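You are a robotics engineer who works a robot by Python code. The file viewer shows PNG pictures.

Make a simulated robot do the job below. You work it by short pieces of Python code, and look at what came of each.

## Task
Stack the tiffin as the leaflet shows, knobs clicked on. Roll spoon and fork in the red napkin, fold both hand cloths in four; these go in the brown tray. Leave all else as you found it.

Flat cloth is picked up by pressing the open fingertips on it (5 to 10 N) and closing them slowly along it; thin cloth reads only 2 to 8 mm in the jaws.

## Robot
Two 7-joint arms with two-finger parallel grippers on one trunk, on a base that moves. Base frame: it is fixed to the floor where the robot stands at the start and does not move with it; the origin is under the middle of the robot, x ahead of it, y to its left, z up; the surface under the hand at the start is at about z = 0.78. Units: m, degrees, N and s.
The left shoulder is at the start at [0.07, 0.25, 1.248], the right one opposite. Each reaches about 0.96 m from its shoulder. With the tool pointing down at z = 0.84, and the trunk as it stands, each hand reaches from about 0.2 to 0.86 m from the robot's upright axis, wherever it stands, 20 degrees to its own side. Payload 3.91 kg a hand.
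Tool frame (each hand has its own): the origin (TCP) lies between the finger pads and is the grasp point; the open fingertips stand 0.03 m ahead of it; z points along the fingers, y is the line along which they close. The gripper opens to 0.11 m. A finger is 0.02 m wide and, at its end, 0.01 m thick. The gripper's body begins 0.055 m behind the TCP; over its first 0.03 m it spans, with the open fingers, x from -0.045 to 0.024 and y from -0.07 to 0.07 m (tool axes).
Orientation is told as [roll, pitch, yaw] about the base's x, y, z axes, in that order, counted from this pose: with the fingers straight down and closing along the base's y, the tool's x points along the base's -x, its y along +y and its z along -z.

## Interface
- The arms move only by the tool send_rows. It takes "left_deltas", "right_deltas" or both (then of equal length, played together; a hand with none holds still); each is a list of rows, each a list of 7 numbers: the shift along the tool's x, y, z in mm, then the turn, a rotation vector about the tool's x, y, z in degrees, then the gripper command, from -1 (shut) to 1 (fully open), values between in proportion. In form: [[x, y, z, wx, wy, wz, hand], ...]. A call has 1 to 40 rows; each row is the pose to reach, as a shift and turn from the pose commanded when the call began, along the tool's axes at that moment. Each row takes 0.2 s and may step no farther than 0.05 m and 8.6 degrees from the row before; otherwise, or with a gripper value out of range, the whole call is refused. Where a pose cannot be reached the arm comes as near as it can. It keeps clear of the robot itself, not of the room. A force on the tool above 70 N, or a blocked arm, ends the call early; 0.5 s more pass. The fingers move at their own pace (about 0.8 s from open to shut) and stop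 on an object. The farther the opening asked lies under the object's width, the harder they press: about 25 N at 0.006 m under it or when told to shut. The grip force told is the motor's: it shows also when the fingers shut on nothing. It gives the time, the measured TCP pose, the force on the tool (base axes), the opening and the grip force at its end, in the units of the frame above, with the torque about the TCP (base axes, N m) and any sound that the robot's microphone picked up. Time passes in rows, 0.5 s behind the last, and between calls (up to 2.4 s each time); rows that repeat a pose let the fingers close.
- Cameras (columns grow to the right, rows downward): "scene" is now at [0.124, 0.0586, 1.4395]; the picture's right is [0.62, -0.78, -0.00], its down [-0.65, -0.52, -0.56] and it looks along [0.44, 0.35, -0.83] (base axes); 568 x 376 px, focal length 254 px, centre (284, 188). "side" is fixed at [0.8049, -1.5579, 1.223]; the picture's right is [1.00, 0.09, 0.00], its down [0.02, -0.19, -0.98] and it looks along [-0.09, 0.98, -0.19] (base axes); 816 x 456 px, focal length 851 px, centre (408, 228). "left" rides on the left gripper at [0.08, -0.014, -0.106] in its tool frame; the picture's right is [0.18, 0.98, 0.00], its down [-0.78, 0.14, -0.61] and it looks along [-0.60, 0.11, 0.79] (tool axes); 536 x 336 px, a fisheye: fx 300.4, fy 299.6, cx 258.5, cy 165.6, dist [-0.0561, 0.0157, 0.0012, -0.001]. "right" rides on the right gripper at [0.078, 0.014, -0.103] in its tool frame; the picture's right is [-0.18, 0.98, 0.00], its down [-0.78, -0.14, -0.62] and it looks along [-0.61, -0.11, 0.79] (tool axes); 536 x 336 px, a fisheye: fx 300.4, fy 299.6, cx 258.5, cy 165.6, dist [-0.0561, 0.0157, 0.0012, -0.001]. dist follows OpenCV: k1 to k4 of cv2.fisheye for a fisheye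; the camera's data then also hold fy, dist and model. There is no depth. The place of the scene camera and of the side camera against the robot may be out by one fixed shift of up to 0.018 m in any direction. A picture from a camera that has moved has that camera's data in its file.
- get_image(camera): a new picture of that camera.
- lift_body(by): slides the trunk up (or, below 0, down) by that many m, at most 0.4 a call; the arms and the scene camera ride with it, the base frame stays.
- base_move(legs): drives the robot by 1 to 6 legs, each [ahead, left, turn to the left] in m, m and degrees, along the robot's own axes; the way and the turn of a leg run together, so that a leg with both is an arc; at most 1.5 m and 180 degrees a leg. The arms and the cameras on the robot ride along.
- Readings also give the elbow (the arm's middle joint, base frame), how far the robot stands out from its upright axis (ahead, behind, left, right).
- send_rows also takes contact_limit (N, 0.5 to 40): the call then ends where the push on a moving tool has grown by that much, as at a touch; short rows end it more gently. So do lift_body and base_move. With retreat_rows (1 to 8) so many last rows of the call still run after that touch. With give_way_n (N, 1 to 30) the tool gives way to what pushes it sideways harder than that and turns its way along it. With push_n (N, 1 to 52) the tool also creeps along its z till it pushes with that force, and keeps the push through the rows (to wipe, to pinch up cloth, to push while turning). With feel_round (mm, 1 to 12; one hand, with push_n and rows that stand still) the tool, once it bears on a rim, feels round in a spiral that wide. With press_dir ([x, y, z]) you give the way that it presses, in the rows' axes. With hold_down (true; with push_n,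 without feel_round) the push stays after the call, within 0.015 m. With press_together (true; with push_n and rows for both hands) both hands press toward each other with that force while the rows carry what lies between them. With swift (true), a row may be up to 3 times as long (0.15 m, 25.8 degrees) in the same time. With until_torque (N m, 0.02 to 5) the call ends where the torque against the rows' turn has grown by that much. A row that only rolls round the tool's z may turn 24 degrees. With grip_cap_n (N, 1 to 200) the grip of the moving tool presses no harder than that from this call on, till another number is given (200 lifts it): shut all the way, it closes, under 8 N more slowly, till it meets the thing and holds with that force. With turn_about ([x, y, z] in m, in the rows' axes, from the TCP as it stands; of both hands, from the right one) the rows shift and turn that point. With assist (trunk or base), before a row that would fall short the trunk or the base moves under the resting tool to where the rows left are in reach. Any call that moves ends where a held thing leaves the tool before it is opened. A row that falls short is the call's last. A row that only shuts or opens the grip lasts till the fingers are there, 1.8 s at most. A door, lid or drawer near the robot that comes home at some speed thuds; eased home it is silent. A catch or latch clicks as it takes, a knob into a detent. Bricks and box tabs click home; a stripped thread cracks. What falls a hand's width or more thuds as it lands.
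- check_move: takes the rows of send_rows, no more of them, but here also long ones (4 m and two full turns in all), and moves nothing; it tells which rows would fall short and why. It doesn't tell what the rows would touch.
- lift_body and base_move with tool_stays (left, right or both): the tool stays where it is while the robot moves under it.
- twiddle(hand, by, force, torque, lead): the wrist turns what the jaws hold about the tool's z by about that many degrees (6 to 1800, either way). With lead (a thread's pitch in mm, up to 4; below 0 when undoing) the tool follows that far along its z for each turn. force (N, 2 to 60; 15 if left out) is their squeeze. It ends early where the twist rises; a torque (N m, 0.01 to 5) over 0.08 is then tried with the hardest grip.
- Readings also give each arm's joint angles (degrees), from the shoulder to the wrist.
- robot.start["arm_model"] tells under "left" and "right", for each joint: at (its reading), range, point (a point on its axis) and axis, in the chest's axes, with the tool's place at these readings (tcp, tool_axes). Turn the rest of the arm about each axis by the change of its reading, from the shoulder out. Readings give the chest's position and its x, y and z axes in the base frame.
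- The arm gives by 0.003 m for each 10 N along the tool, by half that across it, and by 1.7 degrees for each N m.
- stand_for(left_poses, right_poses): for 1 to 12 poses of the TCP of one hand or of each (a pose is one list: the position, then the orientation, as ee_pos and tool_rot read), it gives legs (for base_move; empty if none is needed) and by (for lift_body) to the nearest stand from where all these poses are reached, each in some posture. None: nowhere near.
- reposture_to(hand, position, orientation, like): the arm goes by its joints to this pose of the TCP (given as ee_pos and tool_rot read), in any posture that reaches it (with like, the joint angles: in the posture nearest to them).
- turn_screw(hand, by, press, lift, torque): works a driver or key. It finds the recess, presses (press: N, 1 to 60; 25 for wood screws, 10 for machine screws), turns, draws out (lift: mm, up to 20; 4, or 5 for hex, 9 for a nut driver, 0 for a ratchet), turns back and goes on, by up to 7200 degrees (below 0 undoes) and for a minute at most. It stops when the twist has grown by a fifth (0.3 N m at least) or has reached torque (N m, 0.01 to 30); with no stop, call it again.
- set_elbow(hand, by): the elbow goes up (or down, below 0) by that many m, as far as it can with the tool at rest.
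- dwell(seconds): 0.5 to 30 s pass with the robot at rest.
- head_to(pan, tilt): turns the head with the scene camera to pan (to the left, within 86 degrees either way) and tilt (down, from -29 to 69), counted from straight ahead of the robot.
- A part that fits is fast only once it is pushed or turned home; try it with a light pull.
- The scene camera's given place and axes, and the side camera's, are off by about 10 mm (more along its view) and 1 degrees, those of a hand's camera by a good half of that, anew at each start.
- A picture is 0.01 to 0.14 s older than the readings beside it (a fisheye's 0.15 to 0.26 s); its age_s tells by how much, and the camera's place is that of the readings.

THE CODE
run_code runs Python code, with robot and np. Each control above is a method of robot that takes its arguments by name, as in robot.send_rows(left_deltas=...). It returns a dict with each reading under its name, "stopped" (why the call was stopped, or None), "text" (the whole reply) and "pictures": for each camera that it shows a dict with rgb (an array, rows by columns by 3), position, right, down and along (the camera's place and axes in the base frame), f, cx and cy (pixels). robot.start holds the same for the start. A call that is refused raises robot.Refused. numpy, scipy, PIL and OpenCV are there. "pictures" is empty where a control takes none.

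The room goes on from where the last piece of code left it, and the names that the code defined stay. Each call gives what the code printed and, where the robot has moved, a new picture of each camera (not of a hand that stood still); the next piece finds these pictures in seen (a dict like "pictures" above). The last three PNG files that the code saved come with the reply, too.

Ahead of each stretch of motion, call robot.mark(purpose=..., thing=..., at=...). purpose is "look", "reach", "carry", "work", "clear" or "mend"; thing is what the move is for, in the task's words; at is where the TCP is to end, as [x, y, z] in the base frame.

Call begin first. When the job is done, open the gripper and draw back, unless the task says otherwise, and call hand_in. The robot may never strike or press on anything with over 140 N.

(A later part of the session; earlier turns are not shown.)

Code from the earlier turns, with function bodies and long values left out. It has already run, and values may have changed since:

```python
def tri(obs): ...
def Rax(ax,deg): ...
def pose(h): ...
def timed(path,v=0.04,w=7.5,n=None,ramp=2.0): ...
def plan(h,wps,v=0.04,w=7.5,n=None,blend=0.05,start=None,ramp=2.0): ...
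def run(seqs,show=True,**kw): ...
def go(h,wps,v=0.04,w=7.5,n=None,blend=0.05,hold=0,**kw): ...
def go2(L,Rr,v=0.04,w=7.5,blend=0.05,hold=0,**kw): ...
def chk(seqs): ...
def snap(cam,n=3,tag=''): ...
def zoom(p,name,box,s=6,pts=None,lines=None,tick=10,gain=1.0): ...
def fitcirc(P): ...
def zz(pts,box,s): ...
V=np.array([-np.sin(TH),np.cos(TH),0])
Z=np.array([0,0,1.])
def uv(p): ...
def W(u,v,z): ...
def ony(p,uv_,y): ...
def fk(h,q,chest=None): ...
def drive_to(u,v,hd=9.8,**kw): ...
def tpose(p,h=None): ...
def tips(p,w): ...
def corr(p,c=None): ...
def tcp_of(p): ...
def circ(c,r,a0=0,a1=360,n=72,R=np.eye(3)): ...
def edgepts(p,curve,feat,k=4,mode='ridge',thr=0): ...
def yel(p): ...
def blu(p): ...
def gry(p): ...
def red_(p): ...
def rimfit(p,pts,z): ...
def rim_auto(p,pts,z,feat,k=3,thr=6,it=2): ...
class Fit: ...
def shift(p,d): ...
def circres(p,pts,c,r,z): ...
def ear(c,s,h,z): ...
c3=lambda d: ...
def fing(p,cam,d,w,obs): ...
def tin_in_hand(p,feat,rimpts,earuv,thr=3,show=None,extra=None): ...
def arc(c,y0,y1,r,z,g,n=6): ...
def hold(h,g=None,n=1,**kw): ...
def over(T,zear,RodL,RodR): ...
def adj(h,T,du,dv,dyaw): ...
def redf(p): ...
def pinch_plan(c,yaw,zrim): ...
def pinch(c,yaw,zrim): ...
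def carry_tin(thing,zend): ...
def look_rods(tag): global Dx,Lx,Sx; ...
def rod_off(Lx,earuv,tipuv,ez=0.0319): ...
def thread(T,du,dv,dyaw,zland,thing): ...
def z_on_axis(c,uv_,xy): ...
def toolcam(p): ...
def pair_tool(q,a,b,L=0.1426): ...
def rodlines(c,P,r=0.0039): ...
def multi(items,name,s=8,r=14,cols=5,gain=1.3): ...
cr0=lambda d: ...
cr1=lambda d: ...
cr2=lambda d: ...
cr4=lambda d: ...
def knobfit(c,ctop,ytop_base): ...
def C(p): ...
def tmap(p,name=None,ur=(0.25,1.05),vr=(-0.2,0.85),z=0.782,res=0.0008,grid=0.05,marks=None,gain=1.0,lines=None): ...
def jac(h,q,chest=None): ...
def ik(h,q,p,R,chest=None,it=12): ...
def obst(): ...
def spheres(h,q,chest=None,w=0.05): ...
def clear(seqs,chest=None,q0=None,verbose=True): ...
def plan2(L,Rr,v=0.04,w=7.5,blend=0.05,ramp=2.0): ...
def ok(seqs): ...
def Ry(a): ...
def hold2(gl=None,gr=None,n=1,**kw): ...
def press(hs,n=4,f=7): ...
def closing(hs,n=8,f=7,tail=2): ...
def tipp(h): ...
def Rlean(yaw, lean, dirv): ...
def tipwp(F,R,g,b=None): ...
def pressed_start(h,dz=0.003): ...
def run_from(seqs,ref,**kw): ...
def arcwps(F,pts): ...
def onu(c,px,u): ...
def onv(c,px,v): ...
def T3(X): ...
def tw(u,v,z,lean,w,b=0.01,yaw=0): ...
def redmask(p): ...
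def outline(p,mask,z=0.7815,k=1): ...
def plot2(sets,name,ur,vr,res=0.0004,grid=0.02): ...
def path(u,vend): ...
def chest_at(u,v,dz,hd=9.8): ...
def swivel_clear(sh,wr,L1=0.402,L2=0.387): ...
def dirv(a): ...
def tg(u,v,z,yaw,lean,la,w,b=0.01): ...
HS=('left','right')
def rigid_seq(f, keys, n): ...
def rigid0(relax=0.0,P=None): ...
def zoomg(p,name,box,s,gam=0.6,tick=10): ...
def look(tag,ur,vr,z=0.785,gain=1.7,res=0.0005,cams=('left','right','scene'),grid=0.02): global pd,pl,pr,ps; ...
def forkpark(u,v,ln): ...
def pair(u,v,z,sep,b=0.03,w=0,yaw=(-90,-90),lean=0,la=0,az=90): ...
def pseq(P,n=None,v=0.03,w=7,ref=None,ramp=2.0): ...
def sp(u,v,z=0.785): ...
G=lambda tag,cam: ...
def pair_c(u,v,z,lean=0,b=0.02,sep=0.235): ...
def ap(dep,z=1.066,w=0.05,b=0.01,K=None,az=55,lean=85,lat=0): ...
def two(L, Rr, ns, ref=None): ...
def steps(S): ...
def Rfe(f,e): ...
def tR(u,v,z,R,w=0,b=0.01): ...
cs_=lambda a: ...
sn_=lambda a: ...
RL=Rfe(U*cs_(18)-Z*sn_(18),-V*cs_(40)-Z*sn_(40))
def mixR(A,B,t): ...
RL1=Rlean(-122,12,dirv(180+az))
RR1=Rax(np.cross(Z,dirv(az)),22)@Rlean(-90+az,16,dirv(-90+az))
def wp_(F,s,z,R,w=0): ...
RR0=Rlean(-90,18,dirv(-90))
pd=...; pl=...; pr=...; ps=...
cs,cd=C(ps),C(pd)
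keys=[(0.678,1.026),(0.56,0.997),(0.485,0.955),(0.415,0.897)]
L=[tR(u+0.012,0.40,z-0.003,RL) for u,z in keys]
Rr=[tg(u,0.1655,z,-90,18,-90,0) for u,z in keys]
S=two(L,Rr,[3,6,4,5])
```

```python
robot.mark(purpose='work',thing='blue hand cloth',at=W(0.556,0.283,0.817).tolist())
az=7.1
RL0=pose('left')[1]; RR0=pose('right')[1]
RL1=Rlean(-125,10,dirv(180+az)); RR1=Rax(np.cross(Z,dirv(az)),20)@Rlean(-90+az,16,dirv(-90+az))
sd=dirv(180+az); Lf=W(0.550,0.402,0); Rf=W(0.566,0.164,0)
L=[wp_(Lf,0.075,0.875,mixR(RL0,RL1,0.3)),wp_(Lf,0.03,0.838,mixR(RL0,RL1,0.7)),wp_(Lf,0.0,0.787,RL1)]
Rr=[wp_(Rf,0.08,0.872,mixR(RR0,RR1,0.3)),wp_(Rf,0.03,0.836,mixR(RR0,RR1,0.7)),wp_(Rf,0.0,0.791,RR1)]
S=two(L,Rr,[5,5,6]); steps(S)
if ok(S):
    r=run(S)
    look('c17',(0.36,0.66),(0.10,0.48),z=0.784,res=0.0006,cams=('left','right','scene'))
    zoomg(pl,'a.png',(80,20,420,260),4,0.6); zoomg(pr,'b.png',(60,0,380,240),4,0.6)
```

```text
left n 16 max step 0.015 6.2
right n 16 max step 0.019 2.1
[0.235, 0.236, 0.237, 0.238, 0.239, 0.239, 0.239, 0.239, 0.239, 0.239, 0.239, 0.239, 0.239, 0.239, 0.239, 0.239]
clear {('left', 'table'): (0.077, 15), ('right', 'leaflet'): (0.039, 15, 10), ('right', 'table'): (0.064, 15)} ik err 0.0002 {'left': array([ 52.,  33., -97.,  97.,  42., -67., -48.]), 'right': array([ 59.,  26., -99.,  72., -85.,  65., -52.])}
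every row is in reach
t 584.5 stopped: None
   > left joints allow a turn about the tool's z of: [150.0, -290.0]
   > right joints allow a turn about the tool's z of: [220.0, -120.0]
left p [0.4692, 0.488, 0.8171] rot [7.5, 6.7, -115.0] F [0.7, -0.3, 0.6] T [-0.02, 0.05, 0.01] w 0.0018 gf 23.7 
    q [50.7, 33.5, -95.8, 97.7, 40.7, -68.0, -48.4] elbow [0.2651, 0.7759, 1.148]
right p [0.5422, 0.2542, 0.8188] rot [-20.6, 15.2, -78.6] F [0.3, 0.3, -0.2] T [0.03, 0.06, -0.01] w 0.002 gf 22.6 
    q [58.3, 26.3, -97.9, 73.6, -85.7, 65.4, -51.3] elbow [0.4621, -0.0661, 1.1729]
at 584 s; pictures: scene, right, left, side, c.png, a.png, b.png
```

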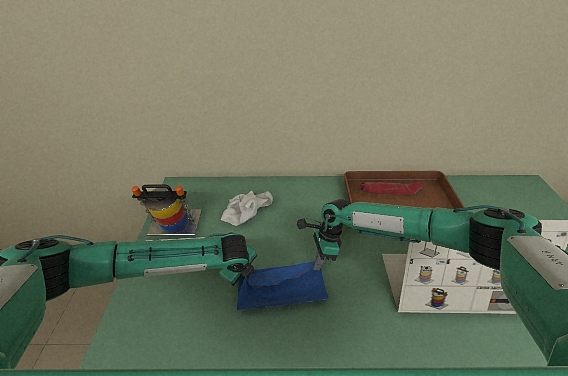

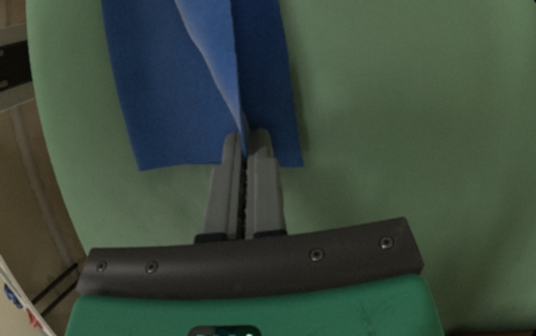

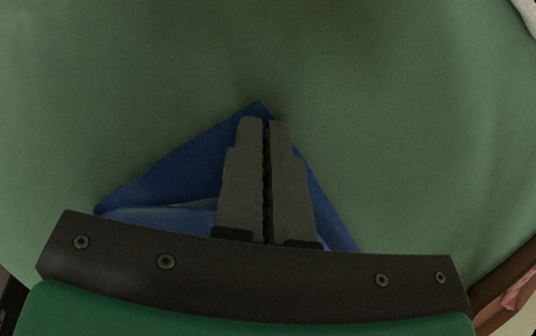

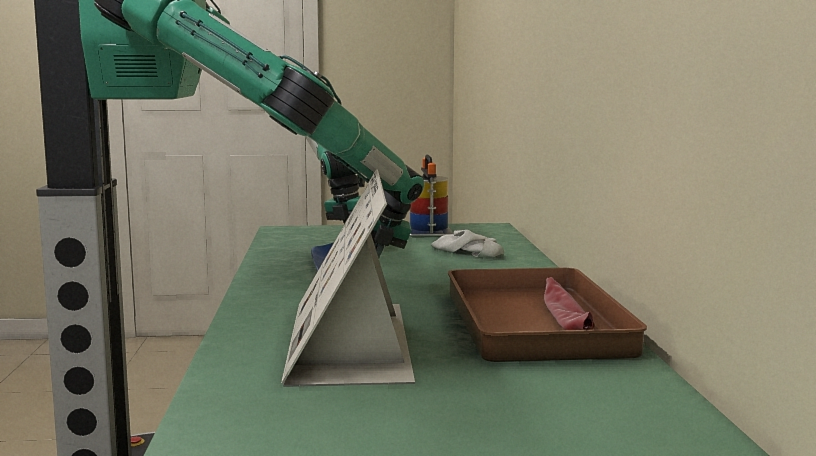

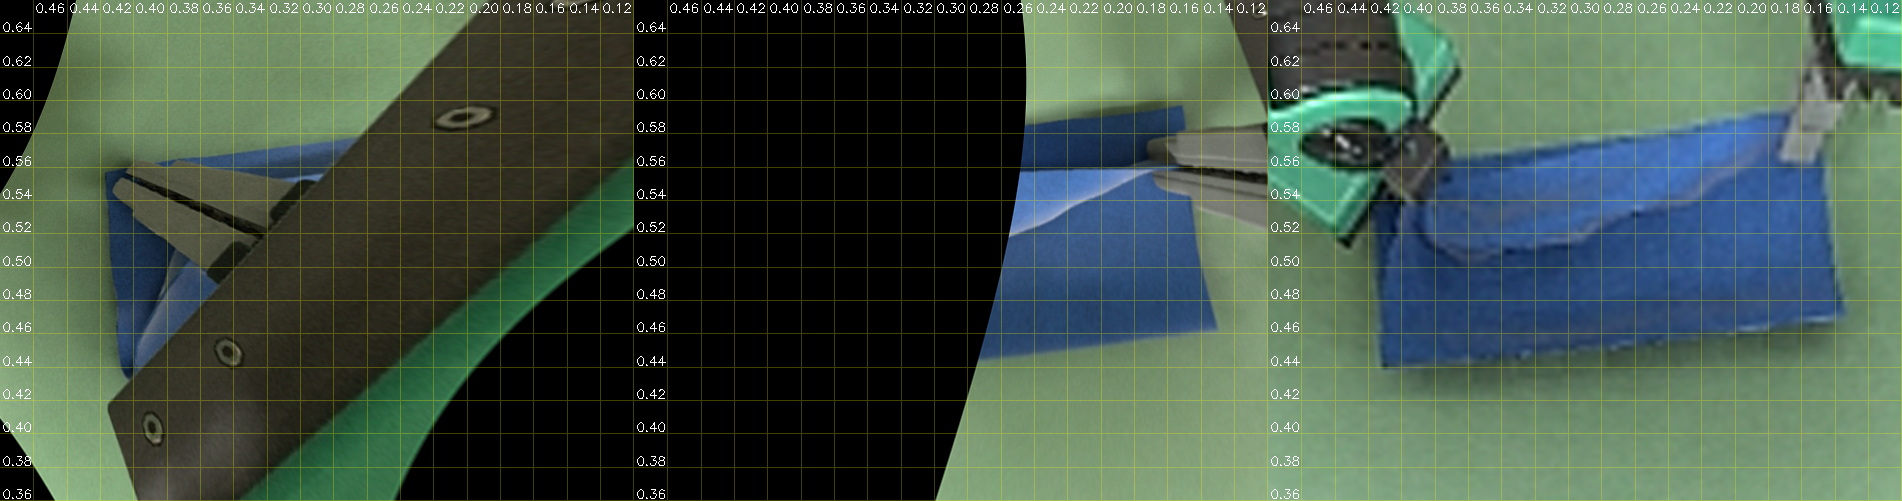

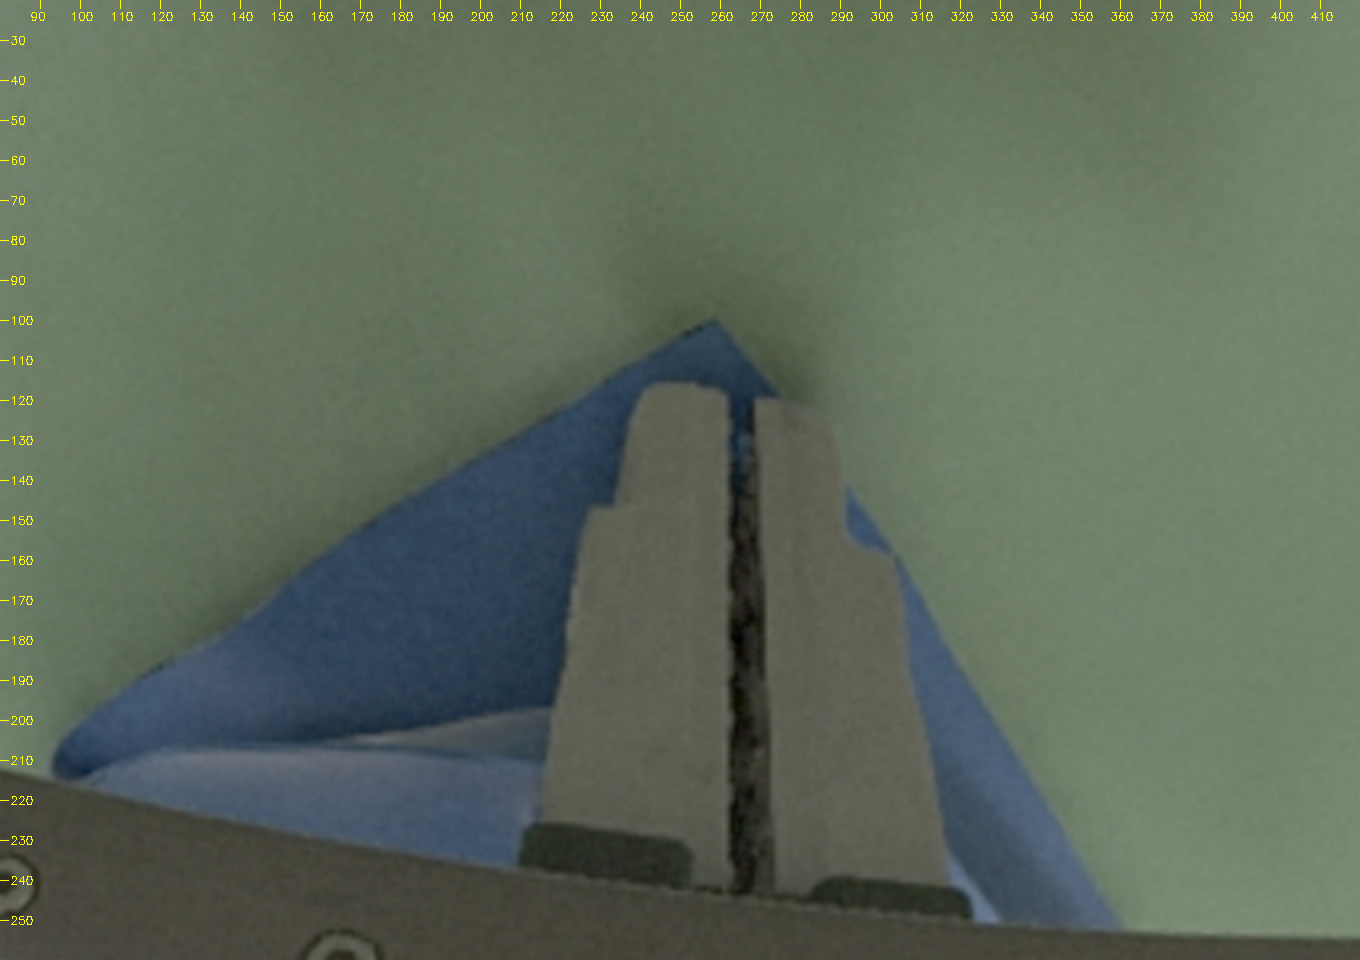

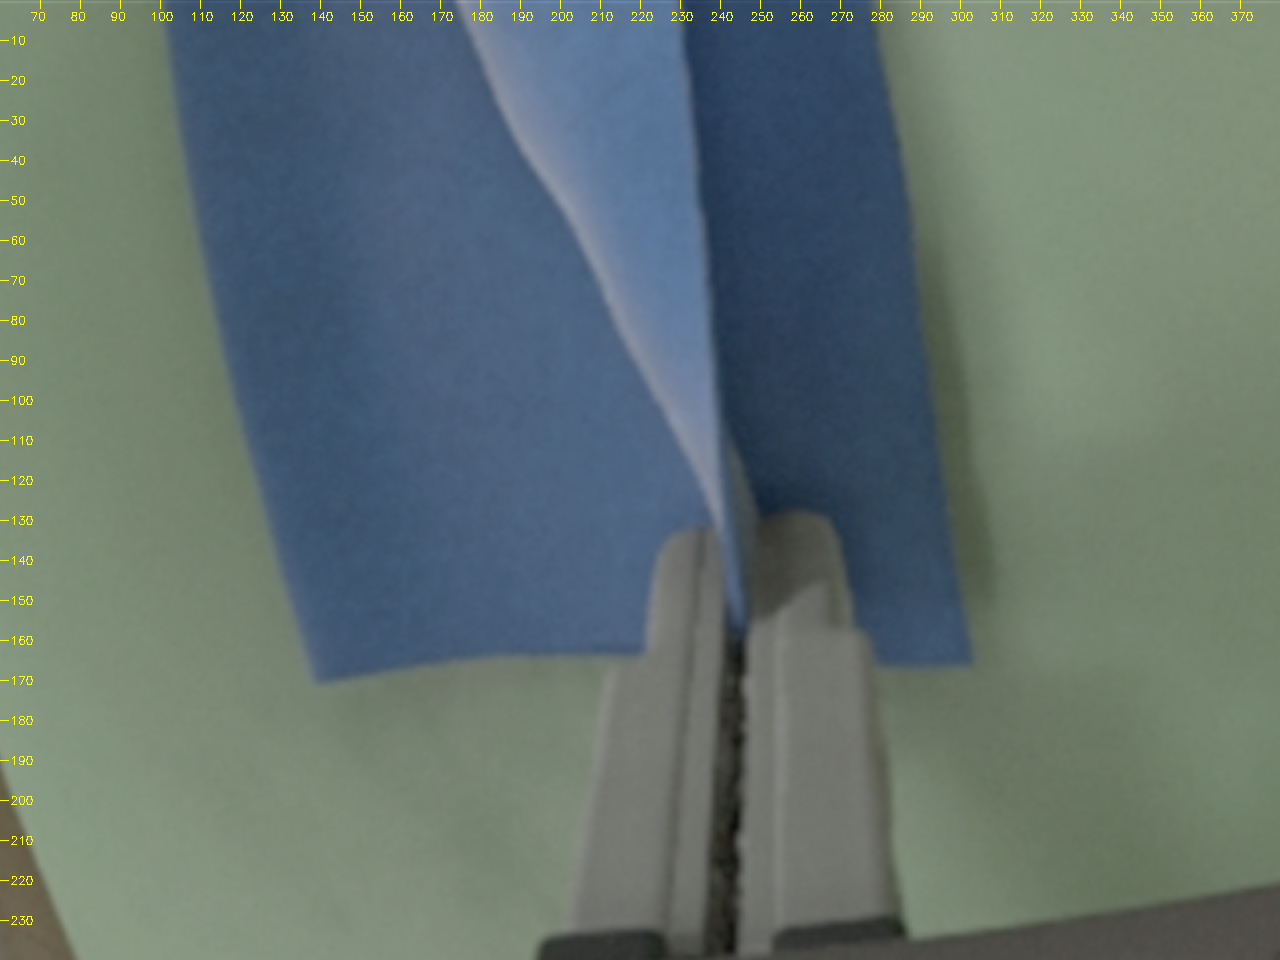

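```python
robot.mark(purpose='clear',thing='blue hand cloth',at=W(0.58,0.283,0.89).tolist())
L=[wp_(Lf,-0.002,0.788,RL1,0.03),wp_(Lf+V*0.012,-0.012,0.81,RL1,0.04),wp_(Lf+V*0.01,-0.005,0.87,Rlean(-100,5,dirv(180)),0.04)]
Rr=[wp_(Rf,-0.008,0.796,RR1,0.028),wp_(Rf-V*0.008,-0.028,0.815,RR1,0.04),wp_(Rf,-0.03,0.875,Rlean(-105,10,dirv(-60)),0.04)]
S=two(L,Rr,[3,2,4]); steps(S)
if ok(S):
    r=run(S)
    look('c18',(0.38,0.64),(0.10,0.46),z=0.785,res=0.0006,cams=('left','right','scene'))
    zoomg(pl,'a.png',(60,0,420,260),4,0.6); zoomg(pr,'b.png',(60,0,380,240),4,0.6)
```

```text
left n 9 max step 0.02 9.2
right n 9 max step 0.021 9.0
[0.237, 0.237, 0.238, 0.247, 0.258, 0.257, 0.254, 0.25, 0.248]
clear {('left', 'table'): (0.077, 0), ('right', 'leaflet'): (0.039, 3, 10), ('right', 'table'): (0.065, 0)} ik err 0.0001 {'left': array([ 53.,  38., -87., 105.,  52., -77., -30.]), 'right': array([  68.,   31., -101.,   91., -102.,   63.,  -12.])}
every row is in reach
Traceback (most recent call last):
  File "code203", line 6, in <module>
    r=run(S)
  File "code4", line 69, in run
    r=upd(robot.send_rows(**args,**kw),show)
          ~~~~~~~~~~~~~~~^^^^^^^^^^^^^
Refused: row 7 steps farther than a row can; nothing moved
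at 584 s; pictures: scene, side
```

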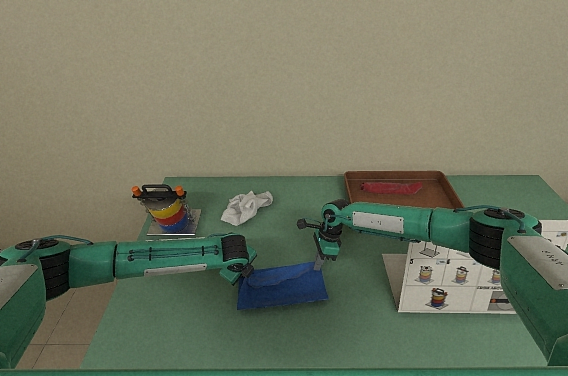

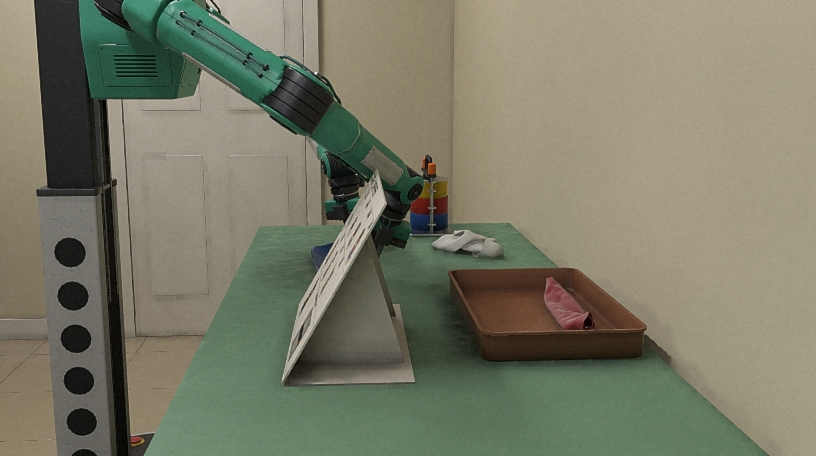

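```python
S=two(L,Rr,[3,2,5]); steps(S)
r=run(S)
look('c18',(0.38,0.64),(0.10,0.46),z=0.785,res=0.0006,cams=('left','right','scene'))
zoomg(pl,'a.png',(60,0,420,260),4,0.6); zoomg(pr,'b.png',(60,0,380,240),4,0.6)
```

```text
left n 10 max step 0.02 8.1
right n 10 max step 0.019 7.9
[0.237, 0.237, 0.238, 0.245, 0.258, 0.258, 0.256, 0.253, 0.25, 0.248]
t 586.9 stopped: None
   > left joints allow a turn about the tool's z of: [170.0, -260.0]
   > right joints allow a turn about the tool's z of: [190.0, -160.0]
left p [0.474, 0.5014, 0.8994] rot [4.8, 0.9, -90.1] F [0.8, -0.3, 0.2] T [0.04, 0.1, 0.0] w 0.0404 gf 0.1 
    q [53.3, 38.0, -87.0, 105.4, 51.7, -77.5, -29.3] elbow [0.2581, 0.8011, 1.1719]
right p [0.5618, 0.2624, 0.9049] rot [-7.0, 6.9, -95.4] F [0.4, 0.3, -0.1] T [-0.01, 0.06, -0.01] w 0.0398 gf 0.2 
    q [68.5, 31.0, -101.5, 92.1, -101.9, 63.2, -11.6] elbow [0.482, -0.0931, 1.234]
at 587 s; pictures: scene, right, left, side, c.png, a.png, b.png
```

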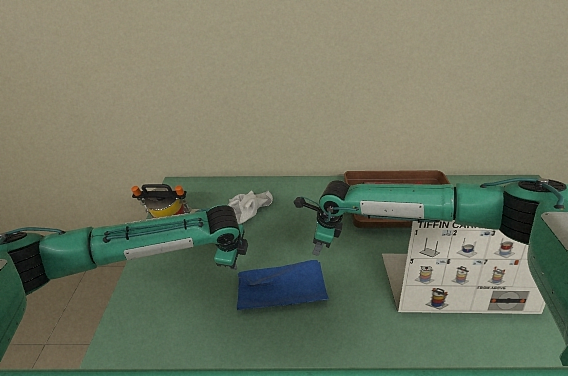

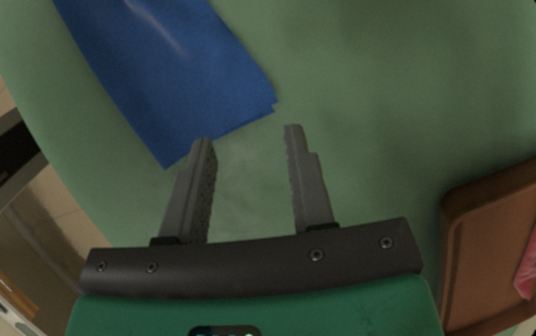

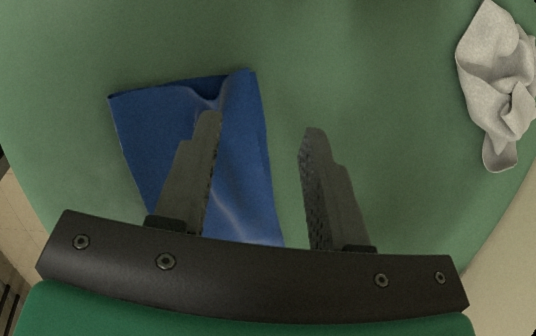

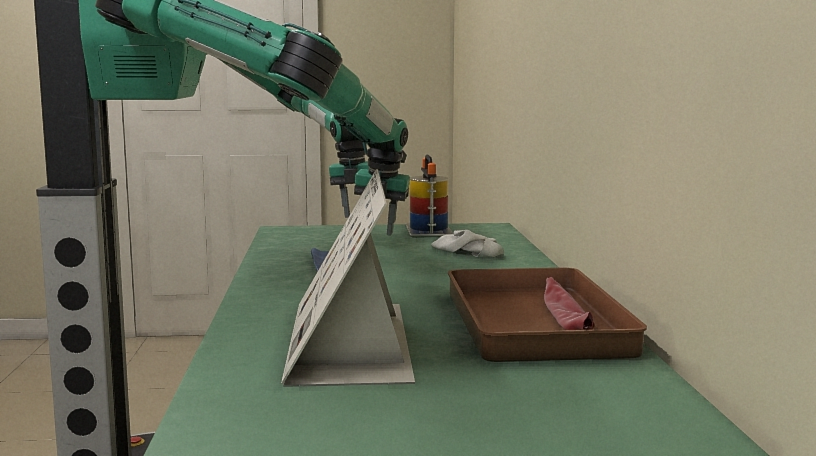

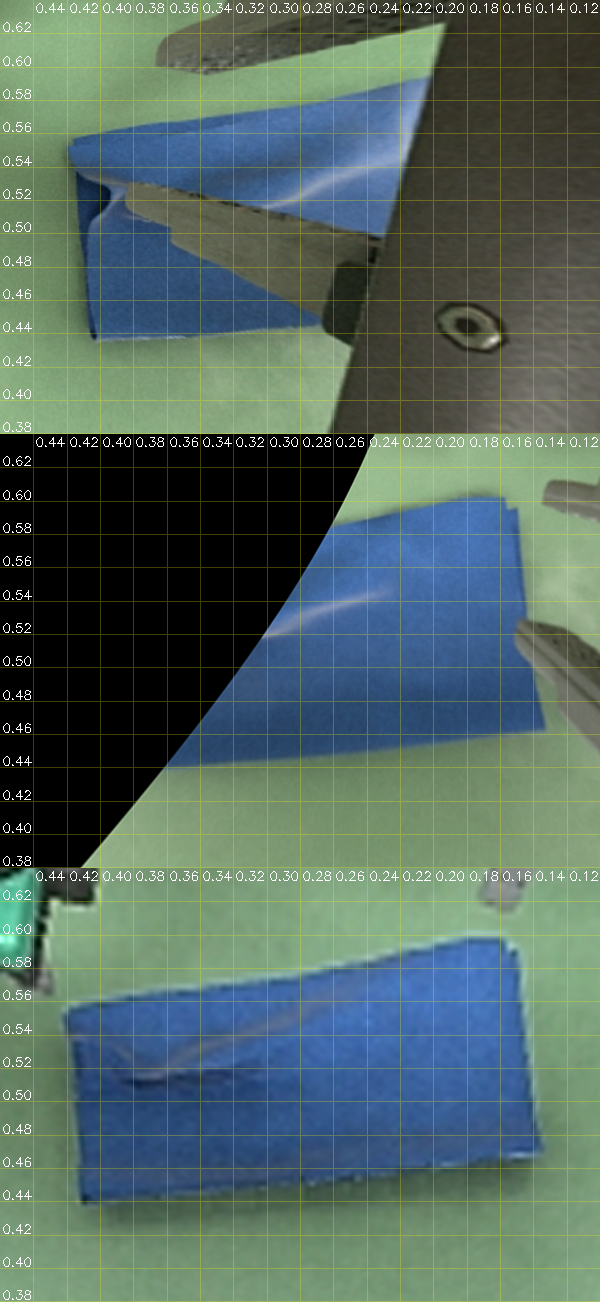

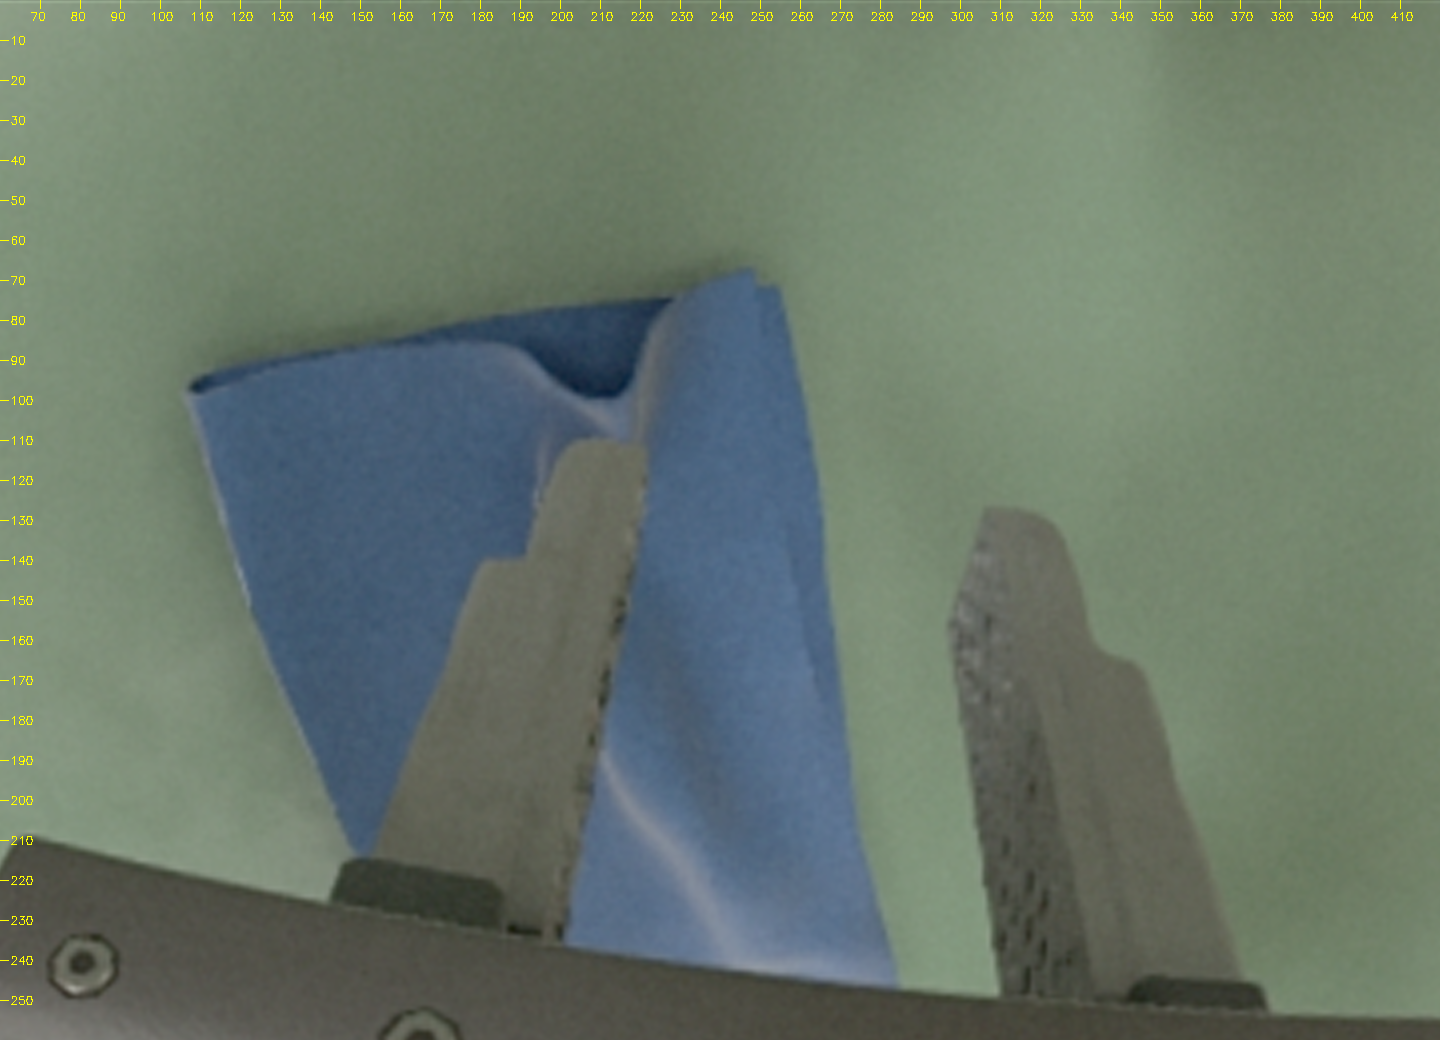

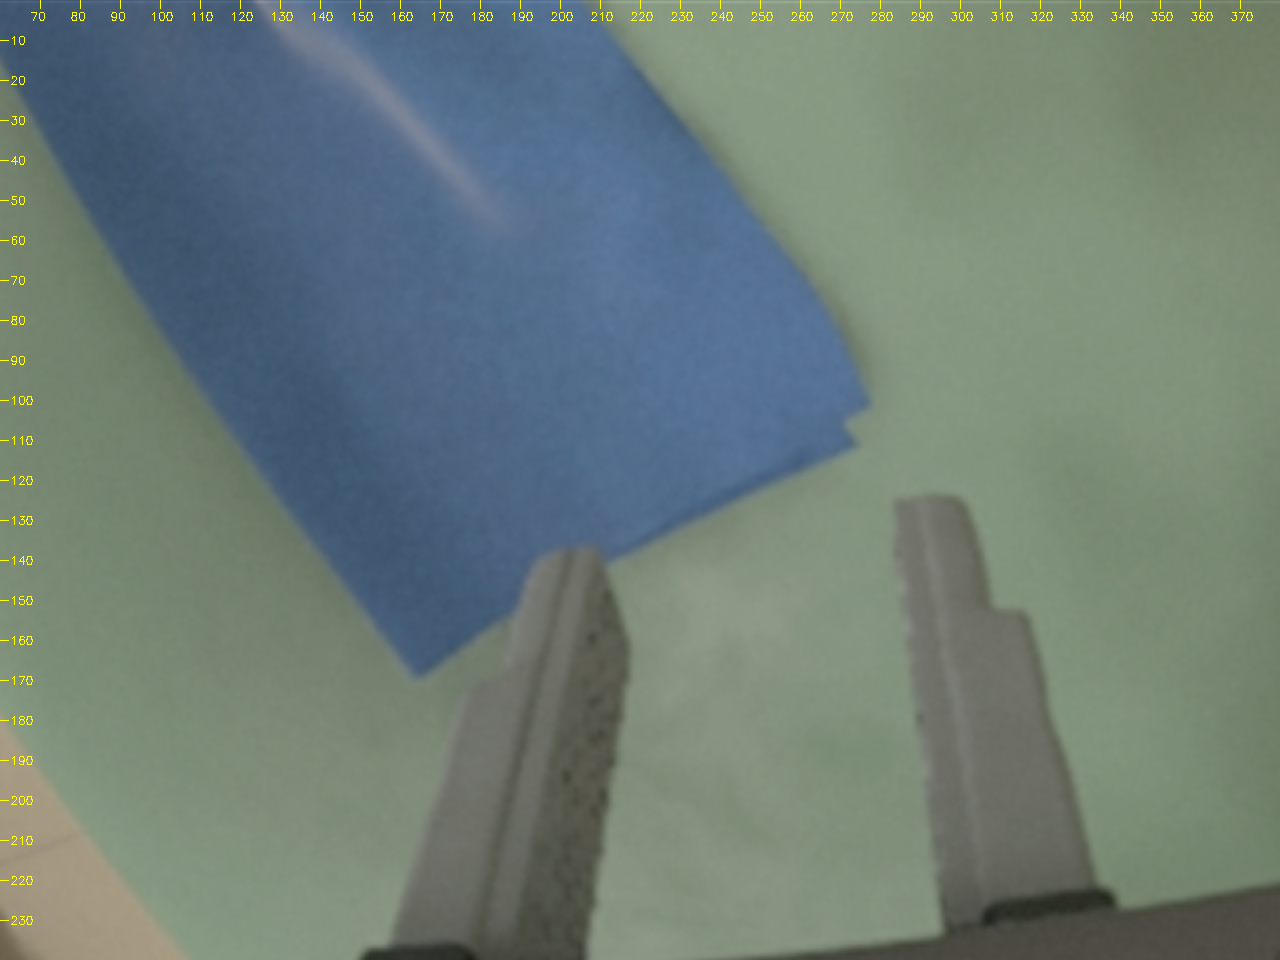

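```python
az=6.3
def mid_poses(N,F,az,z,w,lean=12):
    return tg(N[0],N[1],z,az,lean,180+az,w),tg(F[0],F[1],z,az-180,lean,az,w)
Nn=(0.464,0.2715); Ff=(0.5645,0.2828)
robot.mark(purpose='reach',thing='blue hand cloth',at=W(0.514,0.277,0.85).tolist())
l1,r1=mid_poses(Nn,Ff,az,0.82,0.038)
L=[tg(0.47,0.35,0.865,-30,8,180,0.038),l1]; Rr=[tg(0.595,0.22,0.865,-155,10,0,0.038),r1]
S=two(L,Rr,[11,7]); steps(S)
o,Q=clear(S); print(o['arms'])
print(chk(S)['text'] if False else '')
l2,r2=mid_poses(Nn,Ff,az,0.783,0.038)
S2=two([l2],[r2],[3],ref={h:S[h][-1] for h in HS}); o,Q=clear({h:S[h]+S2[h] for h in HS}); ok({h:S[h]+S2[h] for h in HS})
```

```text
left n 18 max step 0.017 8.1
right n 18 max step 0.016 6.4
[0.249, 0.246, 0.241, 0.236, 0.23, 0.224, 0.216, 0.208, 0.199, 0.189, 0.178, 0.165, 0.151, 0.136, 0.121, 0.109, 0.103, 0.101]
clear {'arms': (0.04, 17, (19, 19))} ik err 0.0002 {'left': array([ 26.,  18., -73., 105.,  18., -93.,  79.]), 'right': array([  62.,    9., -101.,   73., -102.,   74.,   62.])}
(0.04, 17, (19, 19))

clear {('left', 'table'): (0.077, 20), ('right', 'table'): (0.077, 20), 'arms': (0.04, 17, (19, 19))} ik err 0.0002 {'left': array([ 25.,  18., -74., 100.,  17., -87.,  79.]), 'right': array([  59.,    7., -102.,   68., -103.,   72.,   59.])}
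clear {('left', 'table'): (0.077, 20), ('right', 'table'): (0.077, 20), 'arms': (0.04, 17, (19, 19))} ik err 0.0002 {'left': array([ 25.,  18., -74., 100.,  17., -87.,  79.]), 'right': array([  59.,    7., -102.,   68., -103.,   72.,   59.])}
every row is in reach
at 587 s; pictures: scene, side
```

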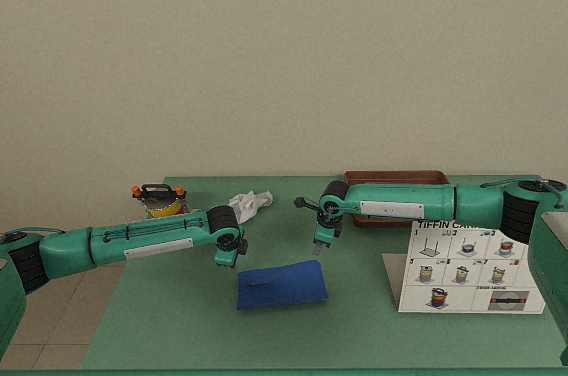

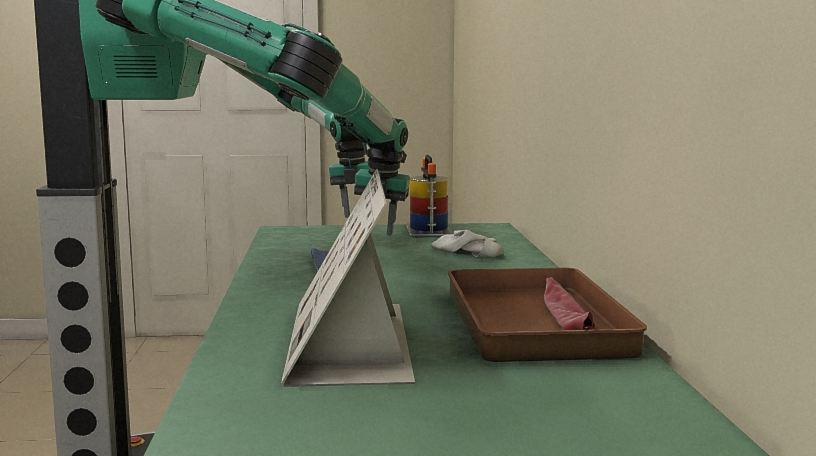

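```python
l1,r1=mid_poses(Nn,Ff,az,0.808,0.038,10)
L=[tg(0.47,0.35,0.865,-30,8,180,0.038),l1]; Rr=[tg(0.595,0.22,0.865,-155,10,0,0.038),r1]
S=two(L,Rr,[11,7]); steps(S)
if ok(S):
    r=run(S)
    look('c19',(0.40,0.64),(0.10,0.46),z=0.784,res=0.0006,cams=('left','right','scene'))
```

```text
left n 18 max step 0.019 8.1
right n 18 max step 0.018 6.4
[0.249, 0.246, 0.241, 0.236, 0.23, 0.224, 0.216, 0.208, 0.199, 0.189, 0.178, 0.165, 0.151, 0.136, 0.121, 0.109, 0.103, 0.101]
clear {'arms': (0.033, 17, (19, 19))} ik err 0.0002 {'left': array([ 26.,  18., -72., 102.,  20., -91.,  78.]), 'right': array([  61.,    9., -102.,   73., -105.,   72.,   63.])}
every row is in reach
t 591.0 stopped: None
   > left joints allow a turn about the tool's z of: [310.0, -130.0]
   > right joints allow a turn about the tool's z of: [110.0, -230.0]
left p [0.4062, 0.3446, 0.8375] rot [0.1, -10.2, 16.1] F [0.5, -0.1, 0.4] T [0.01, 0.07, 0.01] w 0.0374 gf 0.1 
    q [25.4, 17.3, -72.2, 102.6, 19.2, -91.7, 78.1] elbow [0.1901, 0.6581, 1.02]
right p [0.5133, 0.3761, 0.8369] rot [0.0, -9.8, -164.2] F [0.2, 0.3, -0.2] T [-0.01, 0.04, -0.01] w 0.0398 gf 0.0 
    q [60.9, 9.7, -100.9, 74.0, -105.8, 72.5, 63.1] elbow [0.476, 0.0491, 1.171]
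at 591 s; pictures: scene, right, left, side, c.png
```

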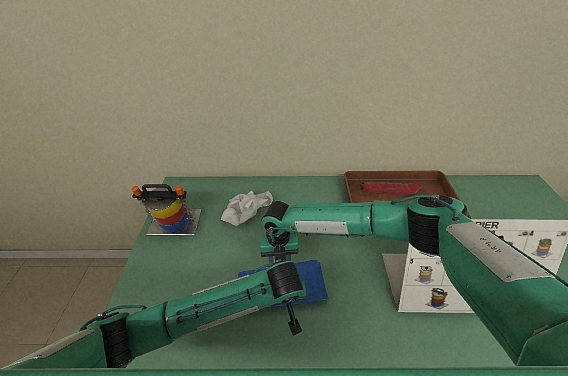

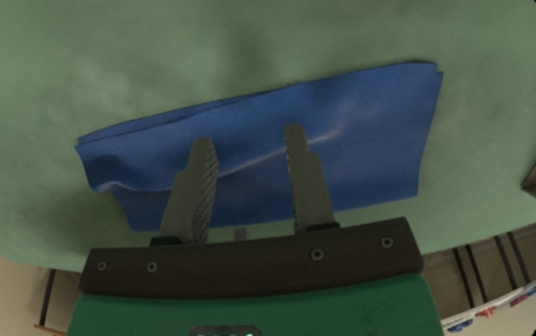

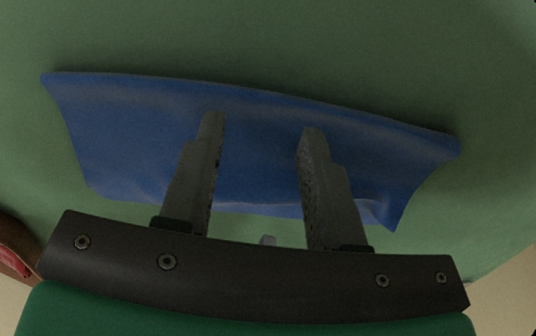

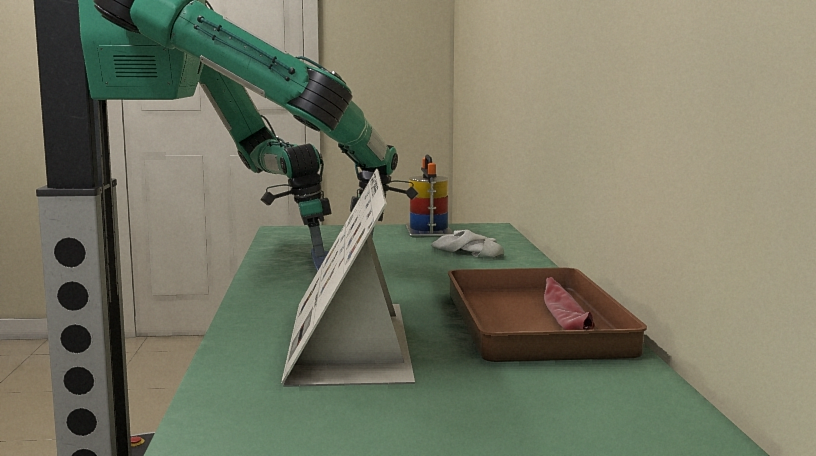

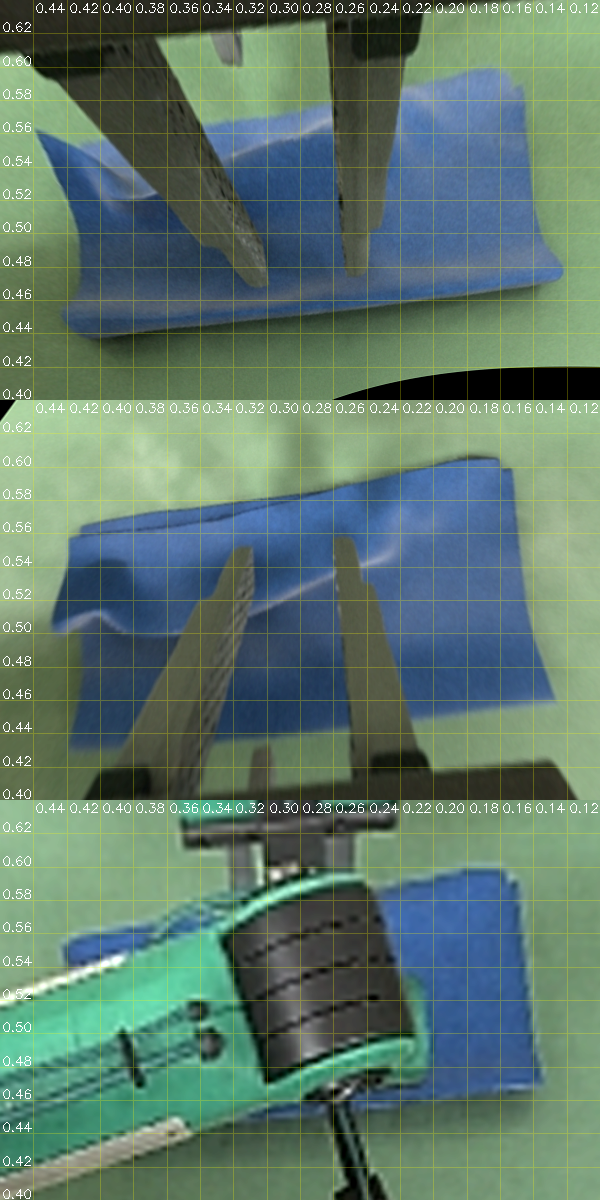

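```python
Nn=(0.464,0.2712); Ff=(0.569,0.2828)
robot.mark(purpose='reach',thing='blue hand cloth',at=W(0.516,0.277,0.812).tolist())
l1,r1=mid_poses(Nn,Ff,az,0.7855,0.038,10)
r=run(two([l1],[r1],[3]))
r=press(HS,3,7)
r=closing(HS,8,7)
look('c20',(0.40,0.64),(0.10,0.46),z=0.784,res=0.0006,cams=('left','right','scene'))
zoomg(pl,'a.png',(100,40,420,260),4,0.6); zoomg(pr,'b.png',(80,40,400,260),4,0.6)
```

```text
t 592.0 stopped: None
   > left joints allow a turn about the tool's z of: [300.0, -130.0]
   > right joints allow a turn about the tool's z of: [140.0, -230.0]
left p [0.4056, 0.3445, 0.815] rot [0.1, -10.2, 16.0] F [0.6, -0.3, 0.7] T [0.04, 0.09, 0.02] w 0.0374 gf 0.0 
    q [24.9, 17.2, -73.4, 99.4, 18.5, -88.4, 78.1] elbow [0.1881, 0.656, 1.0179]
right p [0.5171, 0.377, 0.8153] rot [0.0, -10.1, -163.6] F [0.5, 0.2, 0.0] T [-0.01, 0.07, -0.02] w 0.0398 gf 0.1 
    q [59.3, 8.3, -101.3, 69.7, -105.8, 71.0, 60.2] elbow [0.4701, 0.058, 1.1608]
t 593.0 stopped: None
   > left joints allow a turn about the tool's z of: [300.0, -130.0]
   > right joints allow a turn about the tool's z of: [140.0, -230.0]
left p [0.4066, 0.3447, 0.8124] rot [0.0, -10.2, 16.0] F [-0.7, 0.4, 7.5] T [0.02, 0.12, 0.0] w 0.0372 gf 0.0 
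    q [24.9, 17.1, -73.3, 98.8, 18.6, -87.8, 77.8] elbow [0.1881, 0.656, 1.0179]
right p [0.516, 0.3772, 0.8098] rot [0.1, -10.0, -163.7] F [0.3, -0.4, 6.7] T [-0.05, 0.03, -0.01] w 0.0372 gf 0.7 
    q [58.8, 7.9, -101.5, 68.7, -106.0, 70.6, 59.8] elbow [0.4671, 0.0608, 1.1579]
t 601.4 stopped: None
   > left joints allow a turn about the tool's z of: [300.0, -130.0]
   > right joints allow a turn about the tool's z of: [140.0, -230.0]
left p [0.4067, 0.3447, 0.8124] rot [-0.3, -10.1, 16.3] F [1.1, -0.8, 6.7] T [0.02, 0.07, 0.03] w 0.0042 gf 24.9 
    q [24.7, 17.2, -73.0, 98.9, 18.6, -87.6, 77.8] elbow [0.186, 0.6559, 1.0181]
right p [0.5157, 0.3772, 0.8101] rot [0.1, -10.2, -163.8] F [-0.2, 0.3, 7.3] T [-0.02, 0.11, -0.02] w 0.0066 gf 9.4 
    q [58.8, 7.9, -101.4, 68.7, -105.9, 70.7, 59.9] elbow [0.4671, 0.0608, 1.1579]
at 601 s; pictures: scene, right, left, side, c.png, a.png, b.png
```

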